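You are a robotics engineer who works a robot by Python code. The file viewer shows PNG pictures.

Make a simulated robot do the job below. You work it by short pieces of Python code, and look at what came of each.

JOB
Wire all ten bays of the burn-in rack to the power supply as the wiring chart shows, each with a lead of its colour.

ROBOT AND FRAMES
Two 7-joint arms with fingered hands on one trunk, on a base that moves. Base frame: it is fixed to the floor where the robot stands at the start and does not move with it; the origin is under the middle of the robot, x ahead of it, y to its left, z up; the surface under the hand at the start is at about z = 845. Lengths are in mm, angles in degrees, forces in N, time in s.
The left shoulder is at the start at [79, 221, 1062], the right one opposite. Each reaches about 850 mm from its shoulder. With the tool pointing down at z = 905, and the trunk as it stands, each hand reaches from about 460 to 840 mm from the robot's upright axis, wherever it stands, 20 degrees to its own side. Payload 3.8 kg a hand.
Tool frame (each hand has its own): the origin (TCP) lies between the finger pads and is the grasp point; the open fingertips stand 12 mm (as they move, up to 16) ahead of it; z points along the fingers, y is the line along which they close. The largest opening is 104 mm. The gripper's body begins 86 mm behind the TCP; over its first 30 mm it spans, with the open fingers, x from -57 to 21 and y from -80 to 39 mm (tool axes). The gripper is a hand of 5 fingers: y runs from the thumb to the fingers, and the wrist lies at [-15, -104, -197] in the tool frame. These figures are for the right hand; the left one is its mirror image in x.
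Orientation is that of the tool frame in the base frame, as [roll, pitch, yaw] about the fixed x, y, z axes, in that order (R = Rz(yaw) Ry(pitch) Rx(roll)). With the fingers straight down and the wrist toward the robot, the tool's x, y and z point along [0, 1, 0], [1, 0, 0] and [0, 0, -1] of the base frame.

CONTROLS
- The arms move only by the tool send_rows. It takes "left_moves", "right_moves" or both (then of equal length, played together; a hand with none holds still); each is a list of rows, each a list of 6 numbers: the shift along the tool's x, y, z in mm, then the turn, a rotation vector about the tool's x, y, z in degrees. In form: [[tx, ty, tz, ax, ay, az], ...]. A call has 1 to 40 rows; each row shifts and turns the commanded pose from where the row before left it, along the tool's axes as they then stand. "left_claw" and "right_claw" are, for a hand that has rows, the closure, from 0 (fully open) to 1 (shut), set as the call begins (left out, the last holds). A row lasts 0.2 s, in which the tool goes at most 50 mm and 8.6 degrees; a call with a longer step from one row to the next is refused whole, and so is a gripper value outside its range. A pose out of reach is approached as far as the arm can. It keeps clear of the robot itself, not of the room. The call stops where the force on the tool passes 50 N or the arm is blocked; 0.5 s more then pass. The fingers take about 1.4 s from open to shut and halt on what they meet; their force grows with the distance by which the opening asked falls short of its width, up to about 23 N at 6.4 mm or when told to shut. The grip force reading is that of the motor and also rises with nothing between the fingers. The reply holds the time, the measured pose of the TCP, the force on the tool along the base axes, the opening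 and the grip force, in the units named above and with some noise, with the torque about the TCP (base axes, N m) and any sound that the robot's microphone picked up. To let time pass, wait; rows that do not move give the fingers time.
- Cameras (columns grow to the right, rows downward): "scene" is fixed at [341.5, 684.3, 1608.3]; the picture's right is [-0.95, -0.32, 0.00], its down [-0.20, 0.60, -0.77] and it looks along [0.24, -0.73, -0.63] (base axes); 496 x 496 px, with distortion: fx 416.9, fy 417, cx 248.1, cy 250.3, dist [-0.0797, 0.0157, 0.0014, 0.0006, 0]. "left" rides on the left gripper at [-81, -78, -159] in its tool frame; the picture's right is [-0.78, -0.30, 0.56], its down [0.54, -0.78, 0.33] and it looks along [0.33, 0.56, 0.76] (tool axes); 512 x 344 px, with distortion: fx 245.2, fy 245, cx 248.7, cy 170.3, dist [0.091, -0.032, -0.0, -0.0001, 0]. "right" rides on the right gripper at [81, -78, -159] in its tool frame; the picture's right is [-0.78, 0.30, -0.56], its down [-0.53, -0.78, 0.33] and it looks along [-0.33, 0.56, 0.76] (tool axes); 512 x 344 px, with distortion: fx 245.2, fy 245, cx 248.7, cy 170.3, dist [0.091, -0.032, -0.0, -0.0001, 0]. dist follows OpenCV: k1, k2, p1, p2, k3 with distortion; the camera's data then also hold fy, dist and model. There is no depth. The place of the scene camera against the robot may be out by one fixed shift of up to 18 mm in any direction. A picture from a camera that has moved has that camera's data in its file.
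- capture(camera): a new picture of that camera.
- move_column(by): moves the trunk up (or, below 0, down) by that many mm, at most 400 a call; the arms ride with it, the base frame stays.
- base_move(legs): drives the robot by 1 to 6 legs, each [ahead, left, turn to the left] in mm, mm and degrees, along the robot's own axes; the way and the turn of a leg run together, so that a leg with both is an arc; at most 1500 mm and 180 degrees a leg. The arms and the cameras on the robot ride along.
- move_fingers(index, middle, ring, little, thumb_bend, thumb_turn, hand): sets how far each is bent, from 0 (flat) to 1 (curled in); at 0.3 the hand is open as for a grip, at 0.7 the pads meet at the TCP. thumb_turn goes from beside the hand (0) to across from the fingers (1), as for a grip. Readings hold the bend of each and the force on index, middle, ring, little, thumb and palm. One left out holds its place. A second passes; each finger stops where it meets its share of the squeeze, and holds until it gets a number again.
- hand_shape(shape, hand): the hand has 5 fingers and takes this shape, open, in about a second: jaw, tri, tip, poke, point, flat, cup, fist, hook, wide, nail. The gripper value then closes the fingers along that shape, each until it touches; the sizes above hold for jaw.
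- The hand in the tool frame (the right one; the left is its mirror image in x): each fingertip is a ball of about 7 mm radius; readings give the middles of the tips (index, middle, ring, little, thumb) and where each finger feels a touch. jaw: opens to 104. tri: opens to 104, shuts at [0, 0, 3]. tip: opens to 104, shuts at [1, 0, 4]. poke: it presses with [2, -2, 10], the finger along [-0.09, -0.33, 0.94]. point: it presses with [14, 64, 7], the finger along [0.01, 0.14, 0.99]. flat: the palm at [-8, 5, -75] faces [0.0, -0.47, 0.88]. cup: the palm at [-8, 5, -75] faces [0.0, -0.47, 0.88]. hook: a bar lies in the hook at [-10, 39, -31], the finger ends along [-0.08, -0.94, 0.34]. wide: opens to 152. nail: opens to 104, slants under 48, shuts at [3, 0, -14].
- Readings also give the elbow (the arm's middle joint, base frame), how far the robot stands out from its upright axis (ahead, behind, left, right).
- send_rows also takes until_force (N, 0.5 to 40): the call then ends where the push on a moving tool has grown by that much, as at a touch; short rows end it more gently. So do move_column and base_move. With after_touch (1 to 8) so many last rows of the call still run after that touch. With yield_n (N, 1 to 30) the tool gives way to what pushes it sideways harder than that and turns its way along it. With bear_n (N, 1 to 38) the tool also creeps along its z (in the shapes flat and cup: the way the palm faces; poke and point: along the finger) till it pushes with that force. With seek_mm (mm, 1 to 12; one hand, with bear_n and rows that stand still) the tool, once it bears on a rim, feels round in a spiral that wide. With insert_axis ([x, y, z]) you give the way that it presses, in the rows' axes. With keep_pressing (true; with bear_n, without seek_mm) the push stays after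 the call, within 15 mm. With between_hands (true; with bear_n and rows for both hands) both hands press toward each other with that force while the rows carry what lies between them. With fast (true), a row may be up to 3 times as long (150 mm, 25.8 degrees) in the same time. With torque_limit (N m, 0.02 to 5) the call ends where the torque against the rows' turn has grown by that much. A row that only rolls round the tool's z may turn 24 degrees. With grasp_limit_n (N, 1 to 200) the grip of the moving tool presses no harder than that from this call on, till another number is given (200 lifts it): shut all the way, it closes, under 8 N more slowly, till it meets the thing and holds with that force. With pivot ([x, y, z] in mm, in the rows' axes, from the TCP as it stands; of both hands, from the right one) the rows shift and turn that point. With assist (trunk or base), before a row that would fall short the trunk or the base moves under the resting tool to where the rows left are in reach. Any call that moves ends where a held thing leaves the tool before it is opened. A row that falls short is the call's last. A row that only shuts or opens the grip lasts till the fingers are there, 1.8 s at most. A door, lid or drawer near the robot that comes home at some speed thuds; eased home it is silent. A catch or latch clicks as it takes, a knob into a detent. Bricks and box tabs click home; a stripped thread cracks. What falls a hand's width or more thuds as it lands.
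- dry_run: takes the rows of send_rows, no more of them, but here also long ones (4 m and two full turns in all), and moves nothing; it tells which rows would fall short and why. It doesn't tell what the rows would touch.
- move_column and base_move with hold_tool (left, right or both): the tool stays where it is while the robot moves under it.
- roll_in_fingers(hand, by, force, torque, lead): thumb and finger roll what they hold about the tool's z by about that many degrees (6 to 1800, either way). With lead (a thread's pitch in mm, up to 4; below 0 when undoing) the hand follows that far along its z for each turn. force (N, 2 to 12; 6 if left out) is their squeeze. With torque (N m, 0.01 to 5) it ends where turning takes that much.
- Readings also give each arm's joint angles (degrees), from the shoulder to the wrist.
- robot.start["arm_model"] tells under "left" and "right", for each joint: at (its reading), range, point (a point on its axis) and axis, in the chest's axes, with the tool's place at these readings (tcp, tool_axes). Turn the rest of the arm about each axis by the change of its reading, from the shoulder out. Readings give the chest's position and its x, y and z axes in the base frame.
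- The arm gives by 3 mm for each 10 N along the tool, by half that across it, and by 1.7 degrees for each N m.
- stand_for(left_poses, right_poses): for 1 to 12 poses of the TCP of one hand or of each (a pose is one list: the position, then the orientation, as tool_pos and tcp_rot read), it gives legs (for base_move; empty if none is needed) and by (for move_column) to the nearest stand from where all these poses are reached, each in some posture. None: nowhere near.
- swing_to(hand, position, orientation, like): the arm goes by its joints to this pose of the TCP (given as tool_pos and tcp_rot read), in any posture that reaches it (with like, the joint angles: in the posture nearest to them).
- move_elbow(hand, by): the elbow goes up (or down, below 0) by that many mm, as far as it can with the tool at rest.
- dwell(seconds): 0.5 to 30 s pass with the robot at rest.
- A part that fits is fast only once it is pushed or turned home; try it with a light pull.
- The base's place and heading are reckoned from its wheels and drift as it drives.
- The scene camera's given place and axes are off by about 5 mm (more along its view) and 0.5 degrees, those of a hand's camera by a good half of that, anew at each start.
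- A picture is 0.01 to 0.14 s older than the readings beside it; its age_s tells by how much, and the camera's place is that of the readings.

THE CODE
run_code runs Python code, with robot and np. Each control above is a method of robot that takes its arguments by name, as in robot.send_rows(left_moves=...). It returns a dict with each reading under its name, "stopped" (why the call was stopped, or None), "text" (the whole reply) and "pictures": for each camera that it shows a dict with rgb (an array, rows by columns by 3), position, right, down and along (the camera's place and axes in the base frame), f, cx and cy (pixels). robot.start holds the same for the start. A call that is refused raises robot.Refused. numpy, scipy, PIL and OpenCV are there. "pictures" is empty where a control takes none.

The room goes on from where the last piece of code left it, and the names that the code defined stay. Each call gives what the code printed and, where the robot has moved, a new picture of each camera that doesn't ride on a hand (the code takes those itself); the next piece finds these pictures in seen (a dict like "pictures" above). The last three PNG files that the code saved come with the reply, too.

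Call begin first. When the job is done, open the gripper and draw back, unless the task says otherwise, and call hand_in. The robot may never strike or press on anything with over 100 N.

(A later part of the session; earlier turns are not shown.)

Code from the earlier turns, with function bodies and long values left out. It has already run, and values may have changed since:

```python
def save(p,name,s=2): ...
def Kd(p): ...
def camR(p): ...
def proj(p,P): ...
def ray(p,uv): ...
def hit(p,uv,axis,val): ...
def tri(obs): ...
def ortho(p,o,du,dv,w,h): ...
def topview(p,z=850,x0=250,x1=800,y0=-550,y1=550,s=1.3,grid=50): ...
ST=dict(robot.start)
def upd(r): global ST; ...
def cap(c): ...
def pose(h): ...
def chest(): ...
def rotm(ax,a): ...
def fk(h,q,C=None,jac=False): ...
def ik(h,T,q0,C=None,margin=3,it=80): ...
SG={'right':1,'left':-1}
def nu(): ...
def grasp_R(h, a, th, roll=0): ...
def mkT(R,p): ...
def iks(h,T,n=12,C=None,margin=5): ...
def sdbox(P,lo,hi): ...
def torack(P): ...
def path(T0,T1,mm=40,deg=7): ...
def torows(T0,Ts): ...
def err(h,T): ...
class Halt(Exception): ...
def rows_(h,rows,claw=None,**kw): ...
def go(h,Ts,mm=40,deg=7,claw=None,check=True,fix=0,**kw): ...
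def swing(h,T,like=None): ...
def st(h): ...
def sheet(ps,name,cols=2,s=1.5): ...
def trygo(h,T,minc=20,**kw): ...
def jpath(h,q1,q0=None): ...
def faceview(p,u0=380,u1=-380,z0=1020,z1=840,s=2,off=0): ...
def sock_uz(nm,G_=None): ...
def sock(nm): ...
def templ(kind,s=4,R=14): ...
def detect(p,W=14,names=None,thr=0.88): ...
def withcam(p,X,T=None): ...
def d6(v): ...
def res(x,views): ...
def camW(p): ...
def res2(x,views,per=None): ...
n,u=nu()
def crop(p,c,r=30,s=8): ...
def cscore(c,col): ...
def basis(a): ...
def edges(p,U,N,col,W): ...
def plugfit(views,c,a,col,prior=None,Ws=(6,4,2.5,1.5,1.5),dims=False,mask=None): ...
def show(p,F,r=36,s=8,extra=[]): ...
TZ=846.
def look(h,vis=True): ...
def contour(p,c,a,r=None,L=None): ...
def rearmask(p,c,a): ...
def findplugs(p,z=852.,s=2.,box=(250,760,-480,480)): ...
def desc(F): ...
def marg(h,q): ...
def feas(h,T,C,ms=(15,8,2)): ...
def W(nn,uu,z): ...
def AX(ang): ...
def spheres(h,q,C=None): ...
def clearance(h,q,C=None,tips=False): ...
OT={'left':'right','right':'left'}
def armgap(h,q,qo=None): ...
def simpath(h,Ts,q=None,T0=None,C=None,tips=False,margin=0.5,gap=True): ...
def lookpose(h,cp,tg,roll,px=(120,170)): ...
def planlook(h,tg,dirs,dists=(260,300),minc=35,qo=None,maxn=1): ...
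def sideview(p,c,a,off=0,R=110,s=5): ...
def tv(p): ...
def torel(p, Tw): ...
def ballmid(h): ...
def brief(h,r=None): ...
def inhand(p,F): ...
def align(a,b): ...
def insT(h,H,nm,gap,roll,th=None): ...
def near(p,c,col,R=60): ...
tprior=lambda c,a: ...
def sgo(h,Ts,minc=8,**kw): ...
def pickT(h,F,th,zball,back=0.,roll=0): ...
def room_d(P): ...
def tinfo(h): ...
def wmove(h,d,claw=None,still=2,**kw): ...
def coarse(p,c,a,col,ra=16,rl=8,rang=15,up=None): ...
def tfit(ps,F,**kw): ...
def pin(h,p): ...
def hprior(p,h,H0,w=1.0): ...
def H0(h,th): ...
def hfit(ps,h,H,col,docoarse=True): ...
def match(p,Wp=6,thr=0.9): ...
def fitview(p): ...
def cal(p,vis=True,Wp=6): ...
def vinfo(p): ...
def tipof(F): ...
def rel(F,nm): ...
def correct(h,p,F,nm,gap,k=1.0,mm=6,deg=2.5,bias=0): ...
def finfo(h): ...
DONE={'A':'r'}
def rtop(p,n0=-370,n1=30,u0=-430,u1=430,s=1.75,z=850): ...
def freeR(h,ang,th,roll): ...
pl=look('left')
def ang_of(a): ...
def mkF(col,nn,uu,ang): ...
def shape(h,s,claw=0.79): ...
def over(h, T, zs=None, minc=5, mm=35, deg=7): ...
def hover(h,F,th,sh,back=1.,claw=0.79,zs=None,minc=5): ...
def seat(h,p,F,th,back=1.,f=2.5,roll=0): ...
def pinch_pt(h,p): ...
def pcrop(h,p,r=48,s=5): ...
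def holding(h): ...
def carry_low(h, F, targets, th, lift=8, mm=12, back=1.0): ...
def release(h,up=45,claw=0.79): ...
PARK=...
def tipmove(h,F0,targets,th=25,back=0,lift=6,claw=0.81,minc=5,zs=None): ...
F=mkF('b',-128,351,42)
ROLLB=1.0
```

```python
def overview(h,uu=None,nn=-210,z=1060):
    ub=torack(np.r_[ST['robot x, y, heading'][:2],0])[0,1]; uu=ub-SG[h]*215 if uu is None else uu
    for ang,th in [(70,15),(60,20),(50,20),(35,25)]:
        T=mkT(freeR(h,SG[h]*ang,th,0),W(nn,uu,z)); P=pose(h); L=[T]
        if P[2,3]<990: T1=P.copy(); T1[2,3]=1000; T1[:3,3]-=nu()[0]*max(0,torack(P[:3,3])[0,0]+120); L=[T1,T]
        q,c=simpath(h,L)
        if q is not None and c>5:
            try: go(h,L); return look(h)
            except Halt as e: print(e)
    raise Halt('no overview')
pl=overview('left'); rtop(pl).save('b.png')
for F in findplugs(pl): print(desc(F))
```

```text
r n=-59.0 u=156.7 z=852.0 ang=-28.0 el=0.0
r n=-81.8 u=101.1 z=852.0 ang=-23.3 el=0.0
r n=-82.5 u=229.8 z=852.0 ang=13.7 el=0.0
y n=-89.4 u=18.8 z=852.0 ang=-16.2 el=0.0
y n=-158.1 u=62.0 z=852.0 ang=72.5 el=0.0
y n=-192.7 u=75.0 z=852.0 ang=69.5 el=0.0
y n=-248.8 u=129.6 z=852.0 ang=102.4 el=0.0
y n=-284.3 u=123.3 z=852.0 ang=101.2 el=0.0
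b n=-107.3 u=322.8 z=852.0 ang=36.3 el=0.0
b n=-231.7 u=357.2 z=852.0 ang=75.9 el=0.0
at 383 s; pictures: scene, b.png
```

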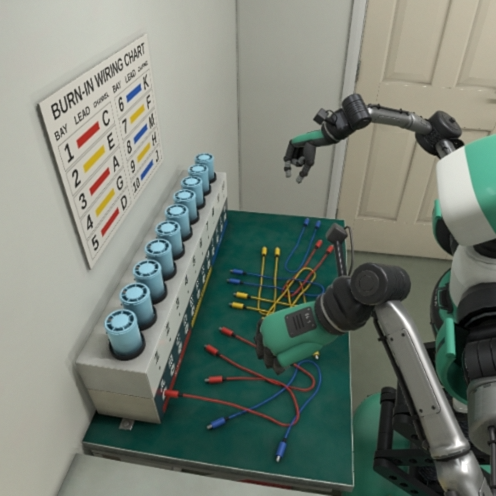

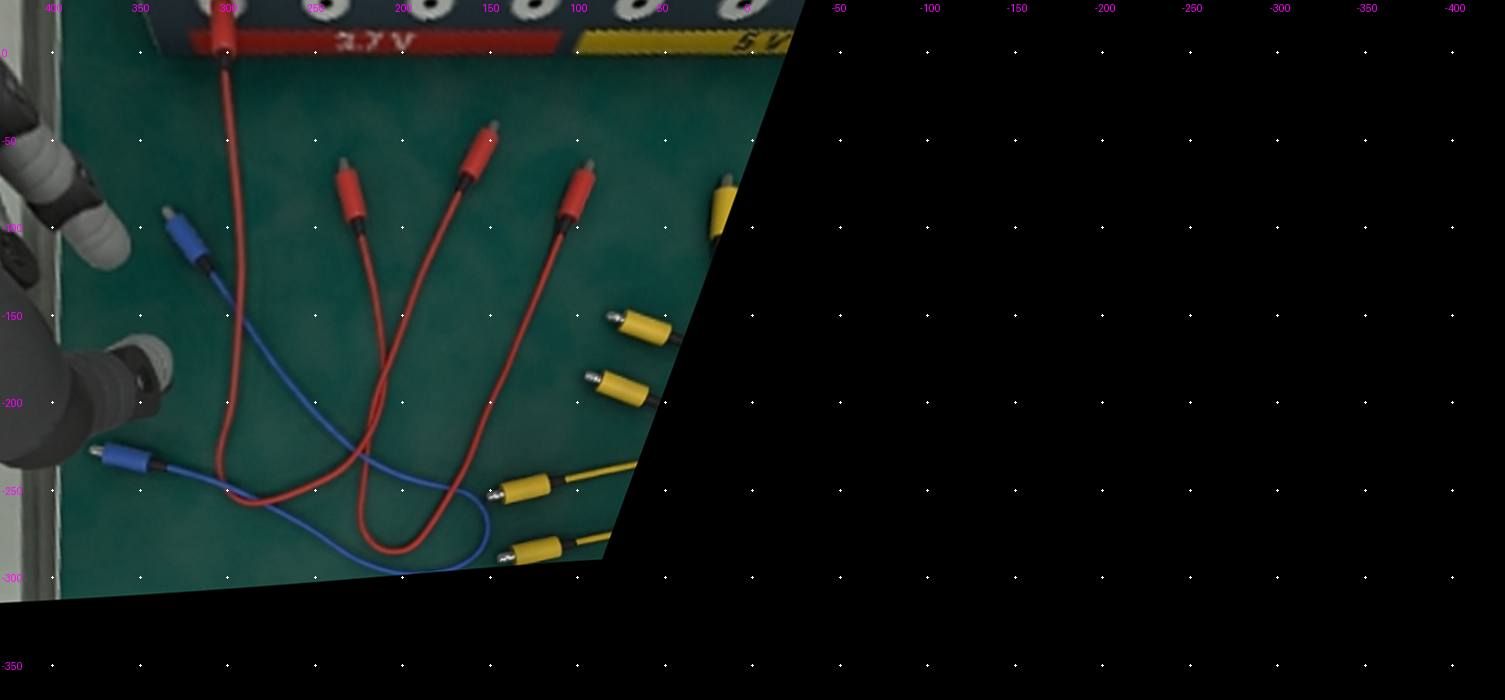

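```python
HELD={}
def nailpick(h,F0,th=25,back=1.,claw=0.79,zs=None,minc=5,lift=14,firm=True):
    p,F=hover(h,F0,th,'nail',back,claw,zs=zs,minc=minc); i0=show(p,F,48,5)
    if F['n'][0]<24: sheet([i0,p],'a.png',3,1); raise Halt('poor fit')
    seat(h,p,F,th,back=back,f=2.5,roll=0.7*SG[h]); p0=look(h,False)
    ff=ST[h+'_finger forces']
    if max(ff[1:4])>0.8: print('other fingers touch',ff)
    rows_(h,[[0]*6]*3,claw=1.0,grasp_limit_n=6); tinfo(h)
    wmove(h,[0,0,lift],N=3,still=2)
    if not holding(h): tinfo(h); sheet([i0,pcrop(h,p0),pcrop(h,look(h,False))],'a.png',3,1); raise Halt('no hold')
    rows_(h,[[0]*6]*4,claw=1.0,grasp_limit_n=15)
    if firm: rows_(h,[[0]*6]*5,claw=1.0,grasp_limit_n=24)
    tinfo(h); p=look(h)
    if not holding(h): sheet([i0,pcrop(h,p0),pcrop(h,p)],'a.png',3,1); raise Halt('lost')
    Fh=hfit([p],h,H0(h,th-2),F['col']); H=inhand(p,Fh); H['col']=F['col']; HELD[h]=H
    print('in hand',H['c'],'th %.1f yaw %.1f'%(np.degrees(np.arctan2(H['a'][2],abs(H['a'][0]))),np.degrees(np.arcsin(H['a'][1]))),Fh['n'])
    sheet([i0,pcrop(h,p0),show(p,Fh,48,5)],'a.png',3,1); return H
def measure(h,nm,obs=False):
    p=look(h); ps=[p]
    if not holding(h): save(p,'b.png'); raise Halt('lost')
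    if obs: ps.append(look(OT[h]))
    H=HELD[h]; F=hfit(ps,h,H,H['col']); r=rel(F,nm); G_=inhand(p,F); G_['col']=H['col']
    print('meas',nm,r,F['n'],'lm',len(p['det']),p.get('dx'),'H',G_['c'],G_['a'])
    if F['n'][0]>=20: HELD[h]=G_
    else: sheet([show(p,F,48,5),p],'b.png',3,1); raise Halt('poor in-hand fit')
    return ps,F,r
def bring(h,nm,roll=None,via=[],gap=35,zs=None,mm=15,uf=None):
    roll=25*SG[h] if roll is None else roll; H=HELD[h]; T=insT(h,H,nm,gap,roll); P=pose(h); L=[]
    zs=max(T[2,3]+5,890) if zs is None else zs
    T1=P.copy(); T1[2,3]=max(zs,P[2,3]); L=[T1]+list(via)+[T]
    q,c=simpath(h,L+[insT(h,H,nm,-12,roll)]); print('plan clearance',c,q)
    if q is None or c<3: raise Halt('plan')
    r=go(h,L,mm=mm,deg=4,**({'until_force':uf} if uf else {}))
    if r['stopped']: raise Halt(r['stopped'])
def aim(h,nm,obs=False,bias=0):
    ps,F,r=measure(h,nm,obs); correct(h,ps[0],F,nm,14,bias=bias); ims=[show(ps[0],F,48,5,[sock(nm)])]
    ps,F,r=measure(h,nm,obs)
    if max(abs(r[3]),abs(r[4]))>2.0 or max(abs(r[1]),abs(r[2]))>2:
        correct(h,ps[0],F,nm,12,bias=bias); ps,F,r=measure(h,nm,obs)
    ims+=[show(p,F,48,5,[sock(nm)]) for p in ps]; sheet(ims,'b.png',3,1)
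    correct(h,ps[0],F,nm,3,k=0.,mm=4,bias=bias)
def fvec(h):
    n,u=nu(); f=np.array(ST[h+'_mean force']); return np.array([f@n,f@u,f[2]])
def heard(): return [l[7:] for l in ST['text'].split('\n') if l.startswith('heard')]
def push(h,nm,d0=-3.,fmax=13.5):
    n,u=nu(); rows_(h,[[0]*6]*3); f0=fvec(h); d=d0; snap=False; log=[]; lat=np.zeros(3)
    while d<26:
        s=1.5; wmove(h,n*s+lat,still=3); d+=s; f=fvec(h)-f0; hd=heard(); snap|=any('snap' in x or 'click' in x for x in hd)
        log.append('%.1f:%.1f/%.1f/%.1f%s'%(d,-f[0],f[1],f[2],''.join(hd)))
        if ST['stopped'] or not holding(h): print(' '.join(log)); raise Halt('stop/lost '+str(ST['stopped']))
        lat=0.25*(u*np.sign(f[1])*max(abs(f[1])-0.6,0)+np.array([0,0,np.sign(f[2])*max(abs(f[2])-0.6,0)]))
        if d<=4.6 and -f[0]>4.2:
            print(' '.join(log)); wmove(h,-n*(d+5),N=3); raise Halt('missed the hole')
        if (snap and -f[0]>fmax-1.5) or -f[0]>fmax+3: break
    print(' '.join(log)); return snap,f0
def letgo(h,nm,f0,roll=None,claw=0.8):
    n,u=nu(); roll=25*SG[h] if roll is None else roll; log=[]
    for i in range(12):
        f=fvec(h)-f0
        if f[0]>1.3: break
        wmove(h,-n*(2.2 if f[0]<-5 else 1.0),still=3); log.append('%.1f%s'%((fvec(h)-f0)[0],''.join(heard())))
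    print('relax/pull',' '.join(log))
    wmove(h,n*0.7,claw=claw,still=3)
    T=pose(h); up=-grasp_R(h,n,0,roll)[:,2]
    T1=T.copy(); T1[:3,3]+=up*24-n*6; T2=T1.copy(); T2[:3,3]+=-n*65+[0,0,35]
    r=go(h,[T1,T2],mm=10,until_force=4.)
    if r['stopped']: raise Halt('touch on retreat')
    col=HELD[h]['col']; p=look(h); F=plugfit([p],sock(nm)-n*13,n,col,Ws=(3,2,1.5),prior=lambda c,a:np.r_[(c-sock(nm))@u*2,(c[2]-sock(nm)[2])*2,(a-n)*10])
    print('seated',nm,rel(F,nm),F['n'],len(p['det'])); DONE[nm]=col; sheet([show(p,F,48,5),p],'c.png',2,1.4)
nailpick('left',mkF('r',-59,156.7,-28))
bring('left','C'); aim('left','C')
```

```text
hover r n=-60.5 u=157.2 z=852.2 ang=-27.9 el=0.0 [42] sc 62 12 [-0.45 -1.11  0.66  0.18  0.14 -0.01]
  z 839.5 tips [[-2.6, 17.8, -13.1], [-3.3, -18.7, -15.1]] tipz [852.35 854.69] F [-0.89, 0.31, 4.78] [3.0, 0.1, 0.0, 0.0, 2.1, 0.0] [[2.5, 20.5, -8.3], None, None, None, [1.6, -21.3, -7.4]] w 21.7 g 0.0
  z 838.7 tips [[-4.4, 10.5, -14.1], [-3.5, -13.9, -16.7]] tipz [853.27 855.4 ] F [-0.05, 0.18, 4.74] [4.0, 0.1, 0.0, 0.1, 3.1, 0.1] [[1.0, 8.9, -9.4], None, None, None, [-1.3, -11.4, -12.8]] w 9.4 g 6.0
  z 850.6 tips [[-5.2, 7.8, -13.2], [-2.0, -13.6, -15.3]] tipz [864.72 865.38] F [0.08, 0.11, -0.09] [8.2, 0.0, 0.0, 0.0, 8.1, 0.0] [[-4.7, 3.5, -12.4], None, None, None, [-3.8, -7.9, -12.3]] w 4.8 g 10.8
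in hand [ -2.41  -2.45 -12.27] th 23.6 yaw -4.3 [33]
plan clearance 2.6842345095169975 [ 117.58   41.53 -104.38   89.77 -101.85   88.37  -16.86]
Traceback (most recent call last):
  File "code54", line 72, in <module>
    bring('left','C'); aim('left','C')
    ~~~~~^^^^^^^^^^^^
  File "code54", line 33, in bring
    if q is None or c<3: raise Halt('plan')
                         ^^^^^^^^^^^^^^^^^^
Halt: plan
at 403 s; pictures: scene, a.png
```

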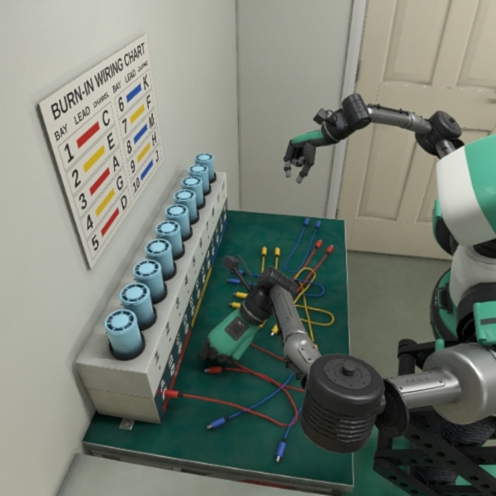

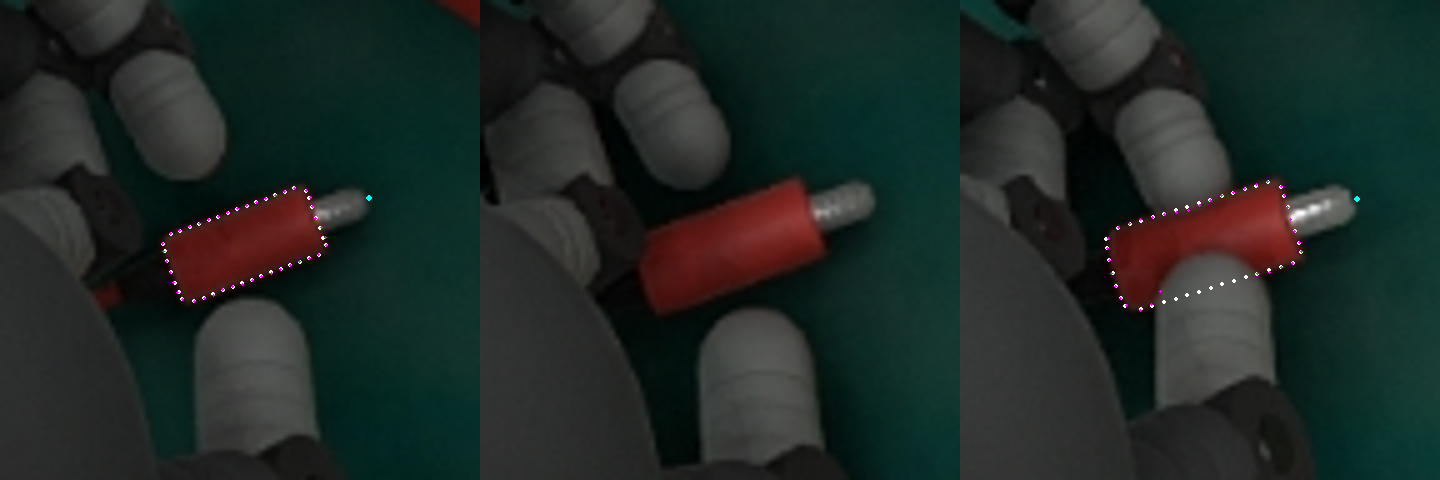

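```python
def room_d(P):
    Q=torack(P); du=(Q[:,1]+32.5+325)%65; du=np.minimum(du,65-du); du=np.where(abs(Q[:,1])>292.5,abs(Q[:,1])-292.5,du)
    rr=np.hypot(Q[:,0]-58,du); cy=lambda r,z:np.hypot(np.maximum(rr-r,0),np.maximum(Q[:,2]-z,0))
    return np.min([sdbox(Q,[-353,-400,0],[160,1200,TZ]),sdbox(Q,[0,-337,0],[120,337,1016]),cy(24,1080),cy(29,1032),115-Q[:,0]],axis=0)
print(room_d(np.array([W(20,292.5,1060),W(20,260,1060),W(20,32.5,1060)])))
bring('left','C'); aim('left','C')
```

```text
[14. 26. 14.]
plan clearance 14.448602665216605 [ 117.58   41.53 -104.38   89.77 -101.85   88.37  -16.86]
meas C [-35.51   1.32  -1.57   0.81  -0.44] [19] lm 9 [ 1.29  0.49 -1.28  0.11  0.15 -0.13] H [ -2.    -1.99 -11.88] [-0.92 -0.06  0.39]
Traceback (most recent call last):
  File "code55", line 7, in <module>
    bring('left','C'); aim('left','C')
                       ~~~^^^^^^^^^^^^
  File "code54", line 37, in aim
    ps,F,r=measure(h,nm,obs); correct(h,ps[0],F,nm,14,bias=bias); ims=[show(ps[0],F,48,5,[sock(nm)])]
           ~~~~~~~^^^^^^^^^^
  File "code54", line 26, in measure
    else: sheet([show(p,F,48,5),p],'b.png',3,1); raise Halt('poor in-hand fit')
                                                 ^^^^^^^^^^^^^^^^^^^^^^^^^^^^^^
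Halt: poor in-hand fit
at 408 s; pictures: scene, b.png
```

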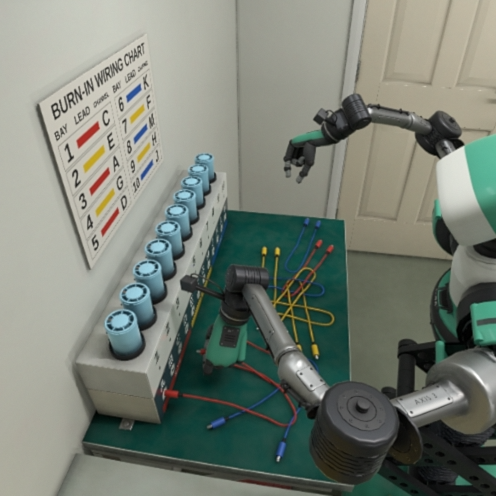

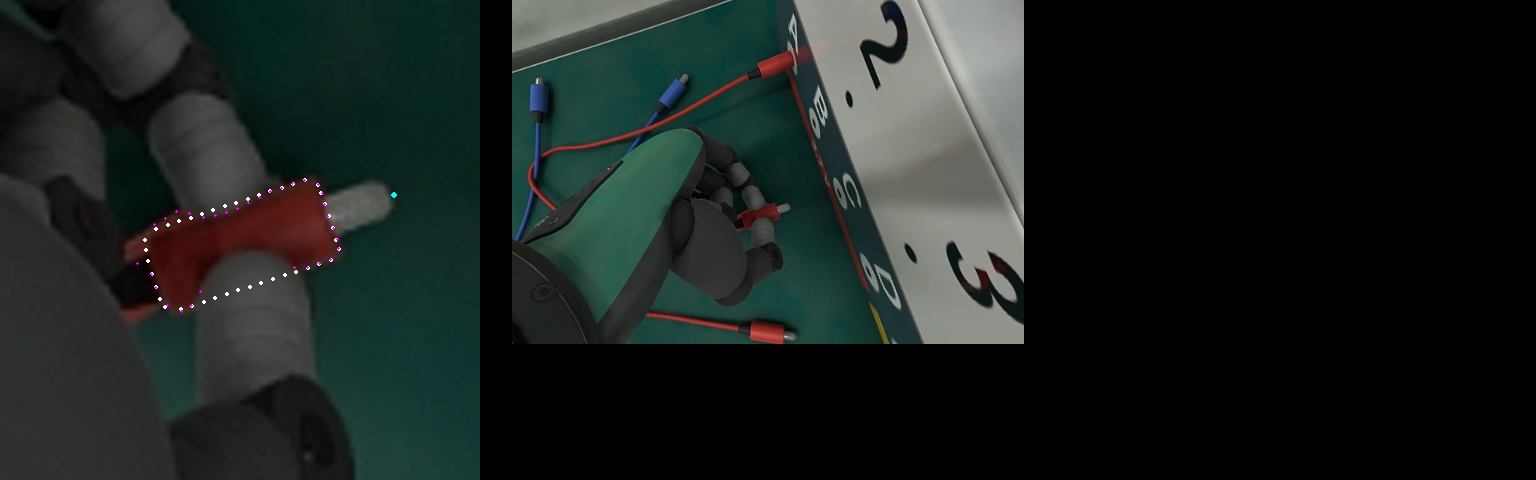

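```python
T,info,c=planlook('right',sock('C')-n*50,[(-115,25),(-110,30),(-120,20)],dists=(340,380),minc=50); print(info,c)
go('right',T); pr=look('right'); print(vinfo(pr)); save(pr,'a.png',3)
```

```text
(-110, 30, 380, (70, 170), 300) 53.352813198532886
right lm=B,C,D,E,F,LF dx=[-1.15 -1.21  1.59  0.12  0.05 -0.05] res=0.08
at 412 s; pictures: scene, a.png
```

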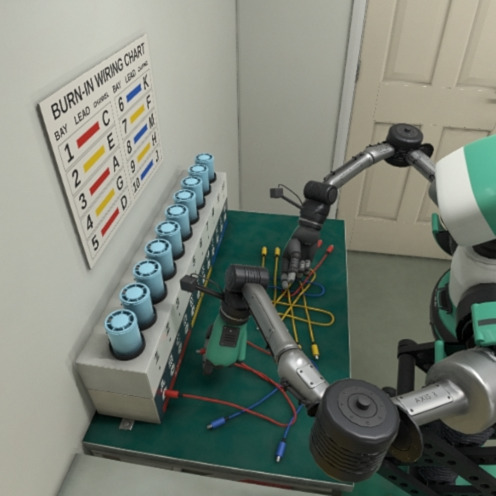

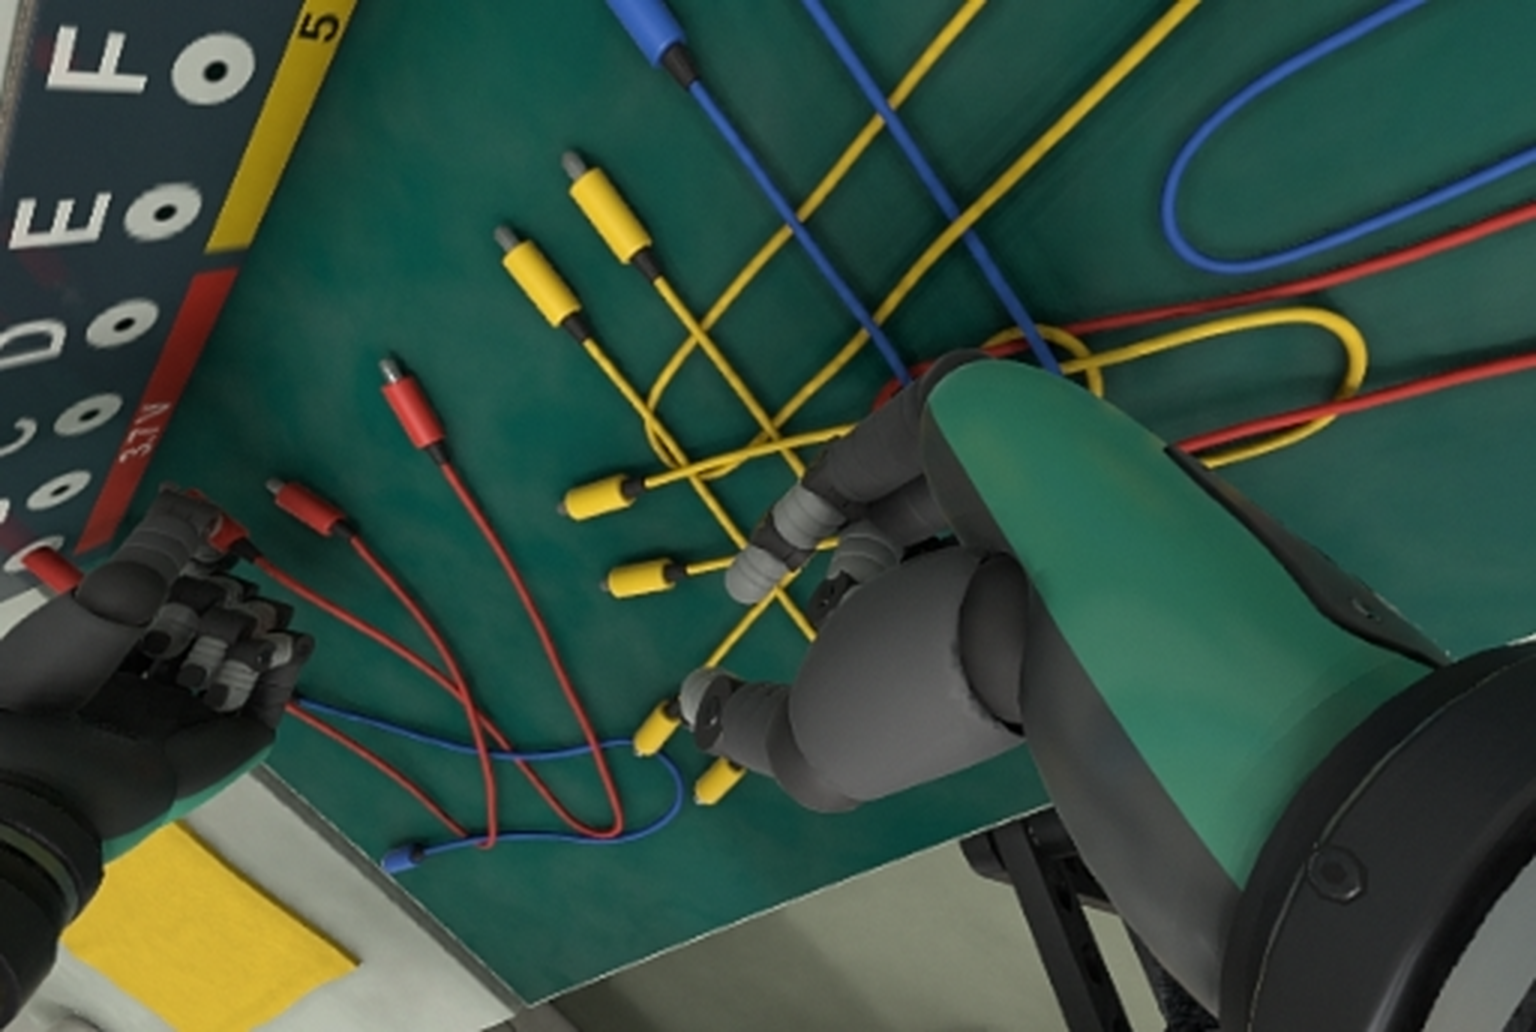

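```python
for F in findplugs(pr): print(desc(F))
Fq=plugfit([pr],hit(pr,[(305/3,505/3)],2,852)[0],AX(0),'r',prior=tprior); print(desc(Fq),Fq['n'])
print(torack(hit(pr,np.array([(465,695),(500,740),(490,845),(600,835),(600,745)])/3,2,850)))
```

```text
r n=-49.0 u=243.9 z=852.0 ang=-98.9 el=0.0
r n=-83.6 u=101.7 z=852.0 ang=-23.1 el=0.0
r n=-72.0 u=188.6 z=852.0 ang=25.0 el=0.0
y n=-96.7 u=-18.2 z=852.0 ang=-4.6 el=0.0
y n=-92.3 u=17.5 z=852.0 ang=-3.6 el=0.0
y n=-165.6 u=22.9 z=852.0 ang=8.9 el=0.0
y n=-156.8 u=66.2 z=852.0 ang=71.3 el=0.0
y n=-191.6 u=79.2 z=852.0 ang=71.5 el=0.0
y n=-250.0 u=134.4 z=852.0 ang=103.6 el=0.0
y n=-285.4 u=128.4 z=852.0 ang=104.2 el=0.0
b n=-230.8 u=362.5 z=852.0 ang=86.1 el=0.0
 n=-72.7 u=188.2 z=851.9 ang=15.8 el=-0.2 [36]
[[-182.55  212.43  850.  ]
 [-211.16  218.98  850.  ]
 [-255.03  291.39  850.  ]
 [-282.04  217.71  850.  ]
 [-242.27  169.31  850.  ]]
at 412 s; pictures: none, as the robot has not moved
```

```python
def measure(h,nm,obs=False):
    p=look(h); ps=[p]
    if not holding(h): save(p,'b.png'); raise Halt('lost')
    if obs: ps.append(look(OT[h]))
    H=HELD[h]; F=hfit(ps,h,H,H['col']); G_=inhand(p,F); G_['col']=H['col']
    if F['n'][0]>=22: HELD[h]=G_
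    elif F['n'][0]>=14 and np.linalg.norm(G_['c']-H['c'])<1.8 and G_['a']@H['a']>np.cos(np.radians(3.5)):
        T=tv(p); F['c']=T[:3,:3]@H['c']+T[:3,3]; F['a']=T[:3,:3]@H['a']; print('(kept old hold)')
    else: print(F['n'],G_,H); sheet([show(p,F,48,5),p],'b.png',3,1); raise Halt('poor in-hand fit')
    r=rel(F,nm); print('meas',nm,r,F['n'],'lm',len(p['det']),p.get('dx'),'H',G_['c'],G_['a'])
    return ps,F,r
aim('left','C')
snap,f0=push('left','C'); print(snap)
if snap: letgo('left','C',f0)
```

```text
meas C [-35.34   1.95  -1.34   3.94  -0.6 ] [26] lm 9 [ 0.56  0.31  0.13  0.    0.16 -0.1 ] H [ -1.78  -2.43 -11.59] [-0.93 -0.01  0.38]
meas C [-14.34   0.47   0.53   0.87  -0.34] [27] lm 10 [ 1.4  -0.74 -0.92  0.06  0.    0.1 ] H [ -1.67  -2.5  -11.32] [-0.93  0.01  0.38]
-1.5:0.3/0.1/-0.7 0.0:0.6/0.9/-0.8 1.5:2.1/0.5/-0.2 3.0:3.3/-0.1/-0.2 4.5:4.9/-0.2/-0.4
Traceback (most recent call last):
  File "code58", line 14, in <module>
    snap,f0=push('left','C'); print(snap)
            ~~~~^^^^^^^^^^^^
  File "code54", line 54, in push
    print(' '.join(log)); wmove(h,-n*(d+5),N=3); raise Halt('missed the hole')
                                                 ^^^^^^^^^^^^^^^^^^^^^^^^^^^^^
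Halt: missed the hole
at 422 s; pictures: scene, b.png
```

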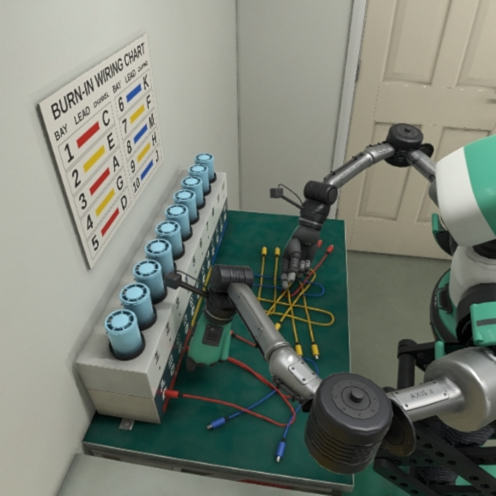

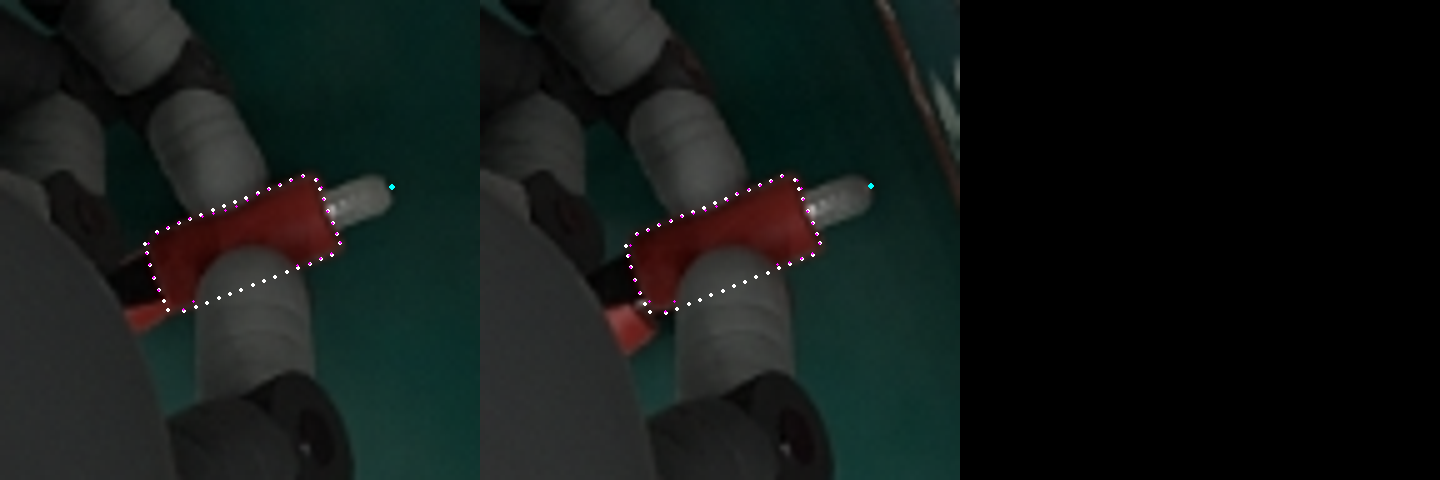

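```python
ps,F,r=measure('left','C'); ps,F,r=measure('left','C',True); print(vinfo(ps[1])); tinfo('left')
sheet([show(ps[0],F,45,8,[sock('C')]),show(ps[1],F,30,12,[sock('C')])],'a.png',2,1)
```

```text
meas C [-2.35  0.01 -0.01  2.21 -0.46] [27] lm 0 None H [ -1.84  -2.68 -10.84] [-0.93  0.03  0.37]
meas C [-2.44 -0.09 -0.35  2.22  0.04] [27, 15] lm 0 None H [ -1.59  -2.45 -10.41] [-0.93  0.02  0.36]
right lm=C,D,E,F,LF dx=[-1.6  -0.89  0.25  0.2   0.   -0.04] res=0.10
  z 876.7 tips [[-3.6, 8.5, -13.1], [-3.3, -11.6, -15.3]] tipz [885.36 895.58] F [0.24, -0.08, -0.16] [9.6, 0.0, 0.0, 0.1, 8.9, 0.0]  w 3.7 g 10.5
at 423 s; pictures: scene, a.png
```

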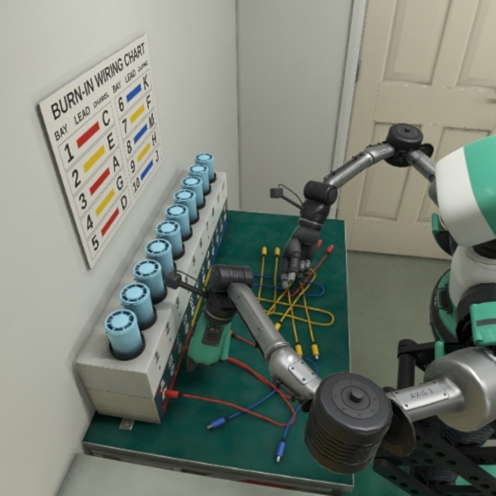

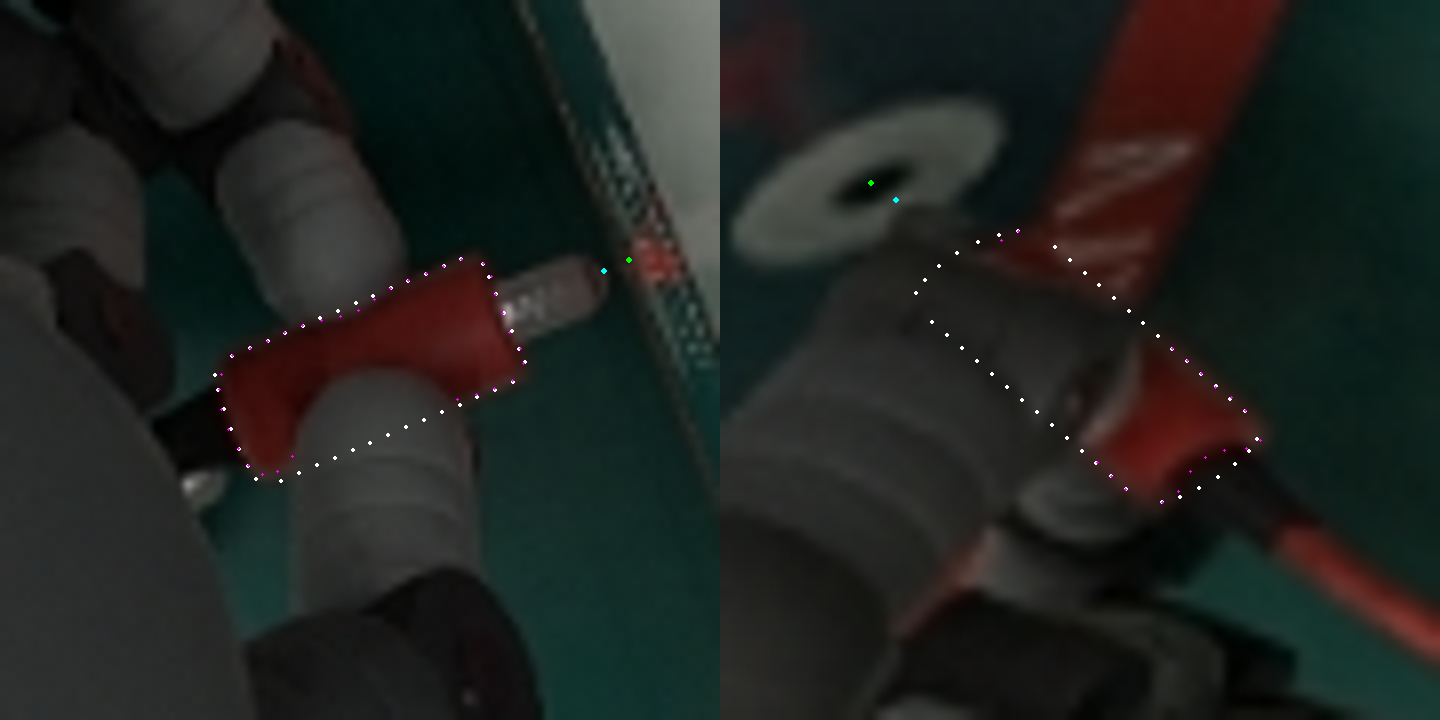

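```python
def depth_now(h,nm):
    p=look(h,False); H=HELD[h]; F=hfit([p],h,H,H['col']); return rel(F,nm),F,p
def push(h,nm,d0=-3.,fmax=13.5):
    n,u=nu(); rows_(h,[[0]*6]*3); f0=fvec(h); d=d0; snap=False; log=[]; lat=np.zeros(3); checked=False
    while d<26:
        s=1.5; wmove(h,n*s+lat,still=3); d+=s; f=fvec(h)-f0; hd=heard(); snap|=any('snap' in x or 'click' in x for x in hd)
        log.append('%.1f:%.1f/%.1f/%.1f%s'%(d,-f[0],f[1],f[2],''.join(hd)))
        if ST['stopped'] or not holding(h): print(' '.join(log)); raise Halt('stop/lost '+str(ST['stopped']))
        lat=0.25*(u*np.sign(f[1])*max(abs(f[1])-0.6,0)+np.array([0,0,np.sign(f[2])*max(abs(f[2])-0.6,0)]))
        if not checked and -f[0]>4.2 and not snap:
            checked=True; r,F,p=depth_now(h,nm); log.append('[seen %s n%d]'%(r,F['n'][0])); show(p,F,48,7,[sock(nm)]).save('b.png')
            snap|=any('snap' in x for x in heard())
            if r[0]<2.5:
                print(' '.join(log)); wmove(h,-n*8,N=3); raise Halt('missed the hole')
        if (snap and -f[0]>fmax-1.5) or -f[0]>fmax+3: break
    print(' '.join(log)); return snap,f0
snap,f0=push('left','C',-2.4); print(snap)
if snap: letgo('left','C',f0)
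```

```text
-0.9:0.3/0.1/-0.1 0.6:0.1/-0.0/-0.2 2.1:0.8/0.3/-0.2 3.6:2.1/0.2/0.2 5.1:3.0/0.1/-0.1 6.6:4.7/-0.3/-0.2 [seen [ 3.44 -1.15 -0.97  2.07 -0.08] n26] 8.1:5.2/-0.2/0.2 9.6:6.7/-0.6/-0.1 11.1:8.1/0.2/-0.6 12.6:10.1/0.7/-0.5 14.1:8.3/1.2/-1.1 15.6:8.3/0.9/-0.4snap 17.1:10.7/0.4/-0.7 18.6:15.4/1.1/-0.3
True
relax/pull -10.1 -4.9 -4.2 -2.7 0.2 1.9
seated C [10.1   0.03  1.22 -0.31  3.13] [36] 12
at 450 s; pictures: scene, b.png, c.png
```

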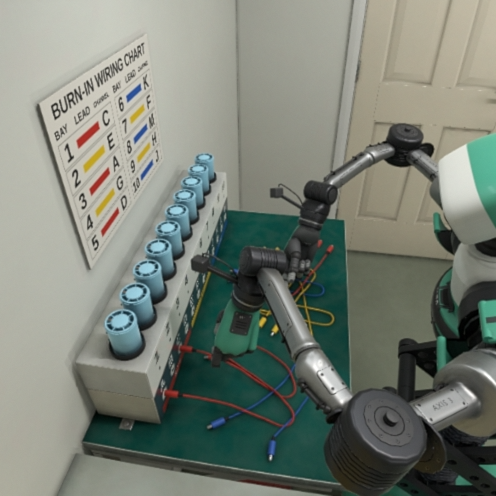

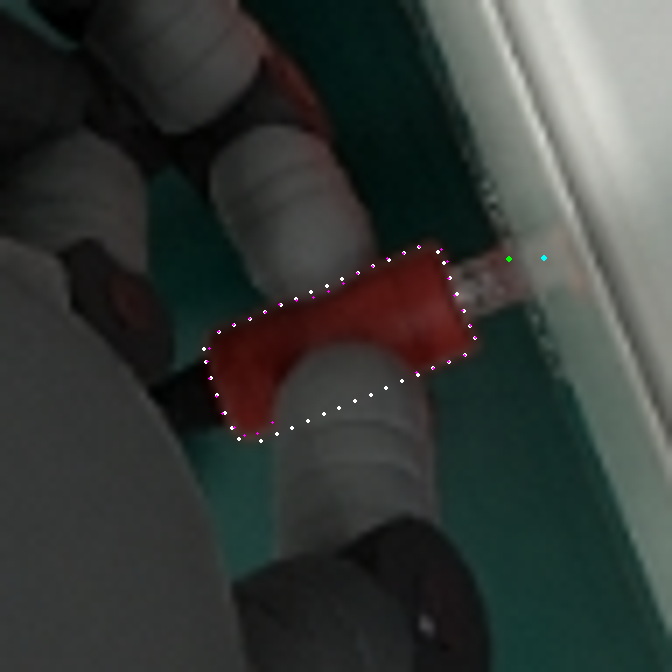

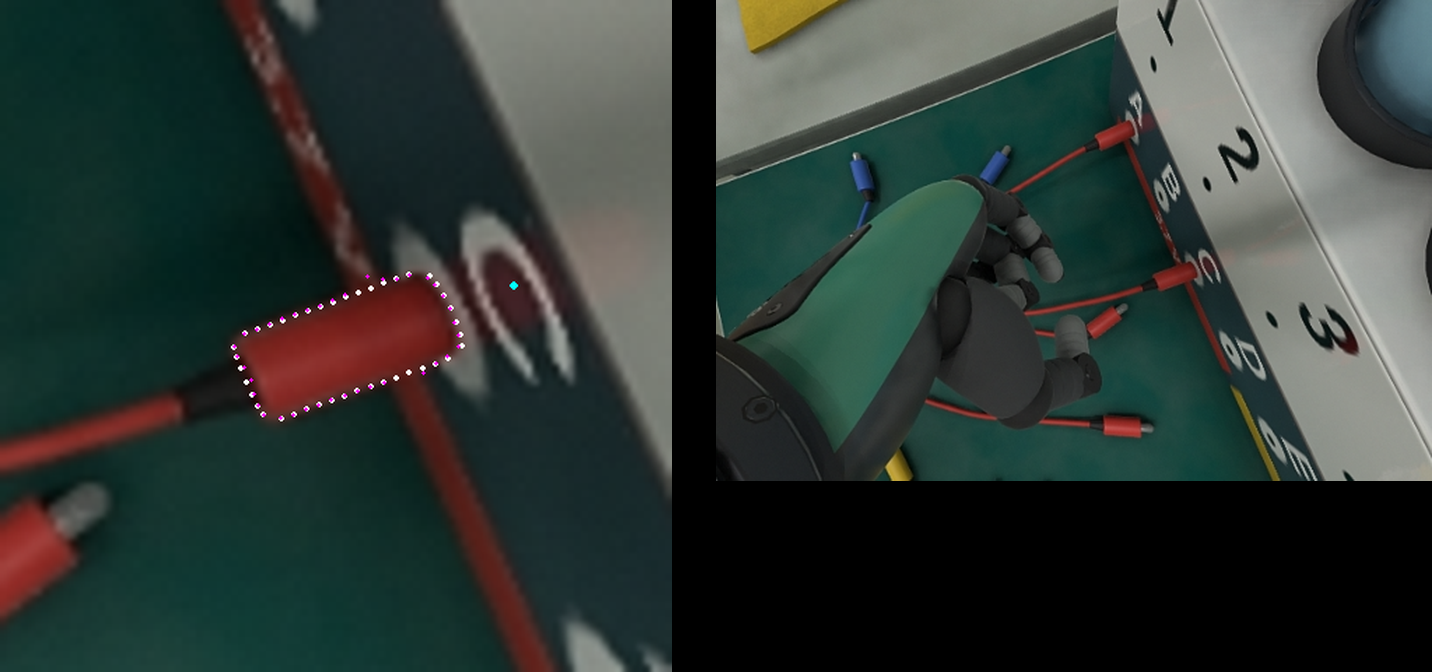

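```python
def park(h):
    T=PARK[h](); P=pose(h)
    for L in ([T],[mkT(P[:3,:3],P[:3,3]+[0,0,80]),T]):
        q,c=simpath(h,L,tips=True)
        if q is not None and c>10:
            try: go(h,L); return
            except Halt as e: print(e)
    raise Halt('no park')
def survey(h,**kw):
    p=overview(h,**kw); rtop(p).save('b.png')
    for F in findplugs(p): print(desc(F))
    return p
park('right'); pl=survey('left')
```

```text
r n=-67.6 u=173.4 z=852.0 ang=15.2 el=0.0
r n=-81.9 u=100.6 z=852.0 ang=-22.8 el=0.0
y n=-158.1 u=61.9 z=852.0 ang=72.0 el=0.0
y n=-192.8 u=74.9 z=852.0 ang=70.7 el=0.0
y n=-248.8 u=129.5 z=852.0 ang=102.7 el=0.0
y n=-284.0 u=122.9 z=852.0 ang=99.9 el=0.0
b n=-107.3 u=322.9 z=852.0 ang=36.4 el=0.0
at 456 s; pictures: scene, b.png
```

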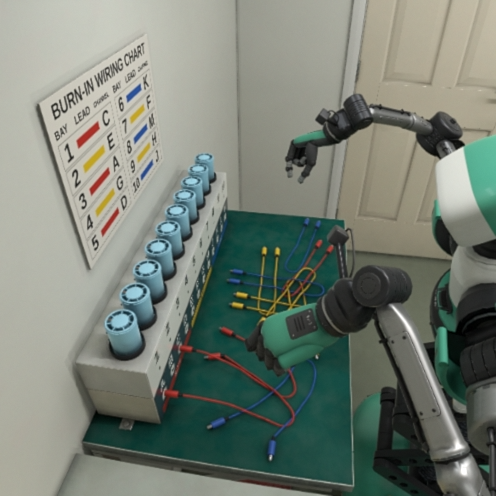

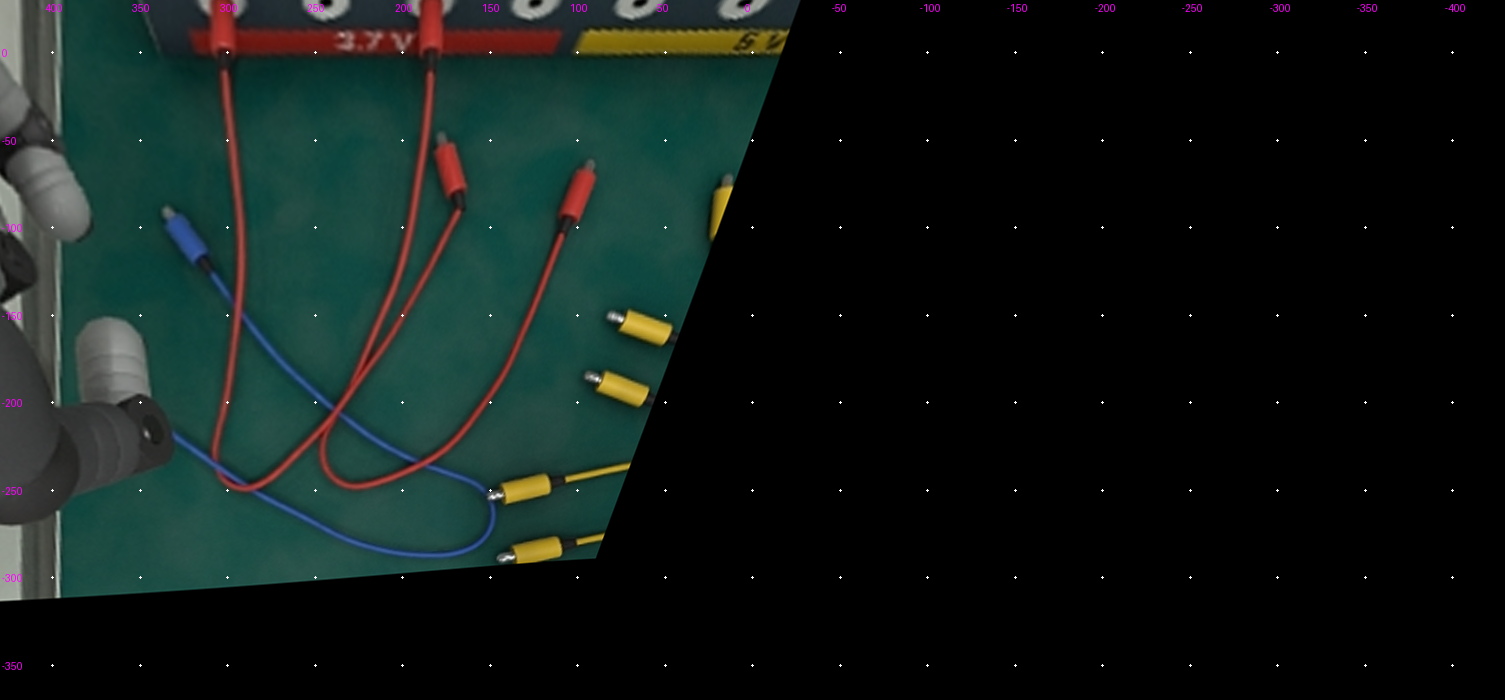

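```python
nailpick('left',mkF('r',-82,100.6,-23),back=2)
H=HELD['left']; V=insT('left',H,'1',90,-25); V[2,3]+=10
V0=insT('left',H,'4',90,-25); V0[2,3]+=10
bring('left','1',via=[V0,V],zs=930); aim('left','1')
```

```text
hover r n=-83.5 u=101.4 z=852.2 ang=-22.3 el=0.0 [42] sc 59 12 [ 0.7   0.5   0.26  0.17  0.08 -0.06]
  z 840.2 tips [[-2.4, 18.5, -14.3], [-3.5, -19.1, -15.0]] tipz [853.95 855.47] F [1.5, 0.25, 3.13] [3.0, 0.0, 0.0, 0.1, 0.4, 0.0] [[3.4, 22.2, -8.5], None, None, None, None] w 22.0 g 0.1
  z 838.6 tips [[-3.6, 10.2, -13.7], [-3.5, -13.4, -15.3]] tipz [852.42 854.08] F [0.33, 0.38, 3.08] [2.9, 0.0, 0.0, 0.0, 2.5, 0.0] [[-2.1, 7.8, -11.0], None, None, None, [-0.8, -8.3, -11.8]] w 9.4 g 5.9
  z 852.2 tips [[-3.9, 9.0, -14.4], [-2.8, -12.5, -15.5]] tipz [866.76 867.59] F [0.06, -0.06, -0.16] [8.7, 0.0, 0.0, 0.0, 8.8, 0.1] [[-3.1, 4.3, -13.2], None, None, None, [-3.3, -6.9, -14.1]] w 5.6 g 10.9
in hand [ -3.08  -2.37 -12.74] th 22.5 yaw -2.1 [33]
plan clearance 15.34158626814888 [ 119.75   55.75  -96.41   91.45 -102.86   94.48  -33.59]
meas 1 [-36.31  -0.05  -1.62   2.93  -1.  ] [23] lm 8 [ 1.35  0.9  -0.59 -0.01  0.   -0.  ] H [ -2.77  -2.59 -10.86] [-0.93  0.02  0.38]
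meas 1 [-13.26   2.     0.43   3.04  -0.1 ] [23] lm 7 [0.77 0.57 0.54 0.01 0.03 0.  ] H [ -3.32  -2.85 -11.42] [-0.93  0.06  0.36]
meas 1 [-11.16   0.52   0.11   1.56  -0.16] [22] lm 8 [0.22 0.37 0.49 0.14 0.04 0.02] H [ -3.42  -2.63 -11.24] [-0.93  0.09  0.35]
at 484 s; pictures: scene, a.png, b.png
```

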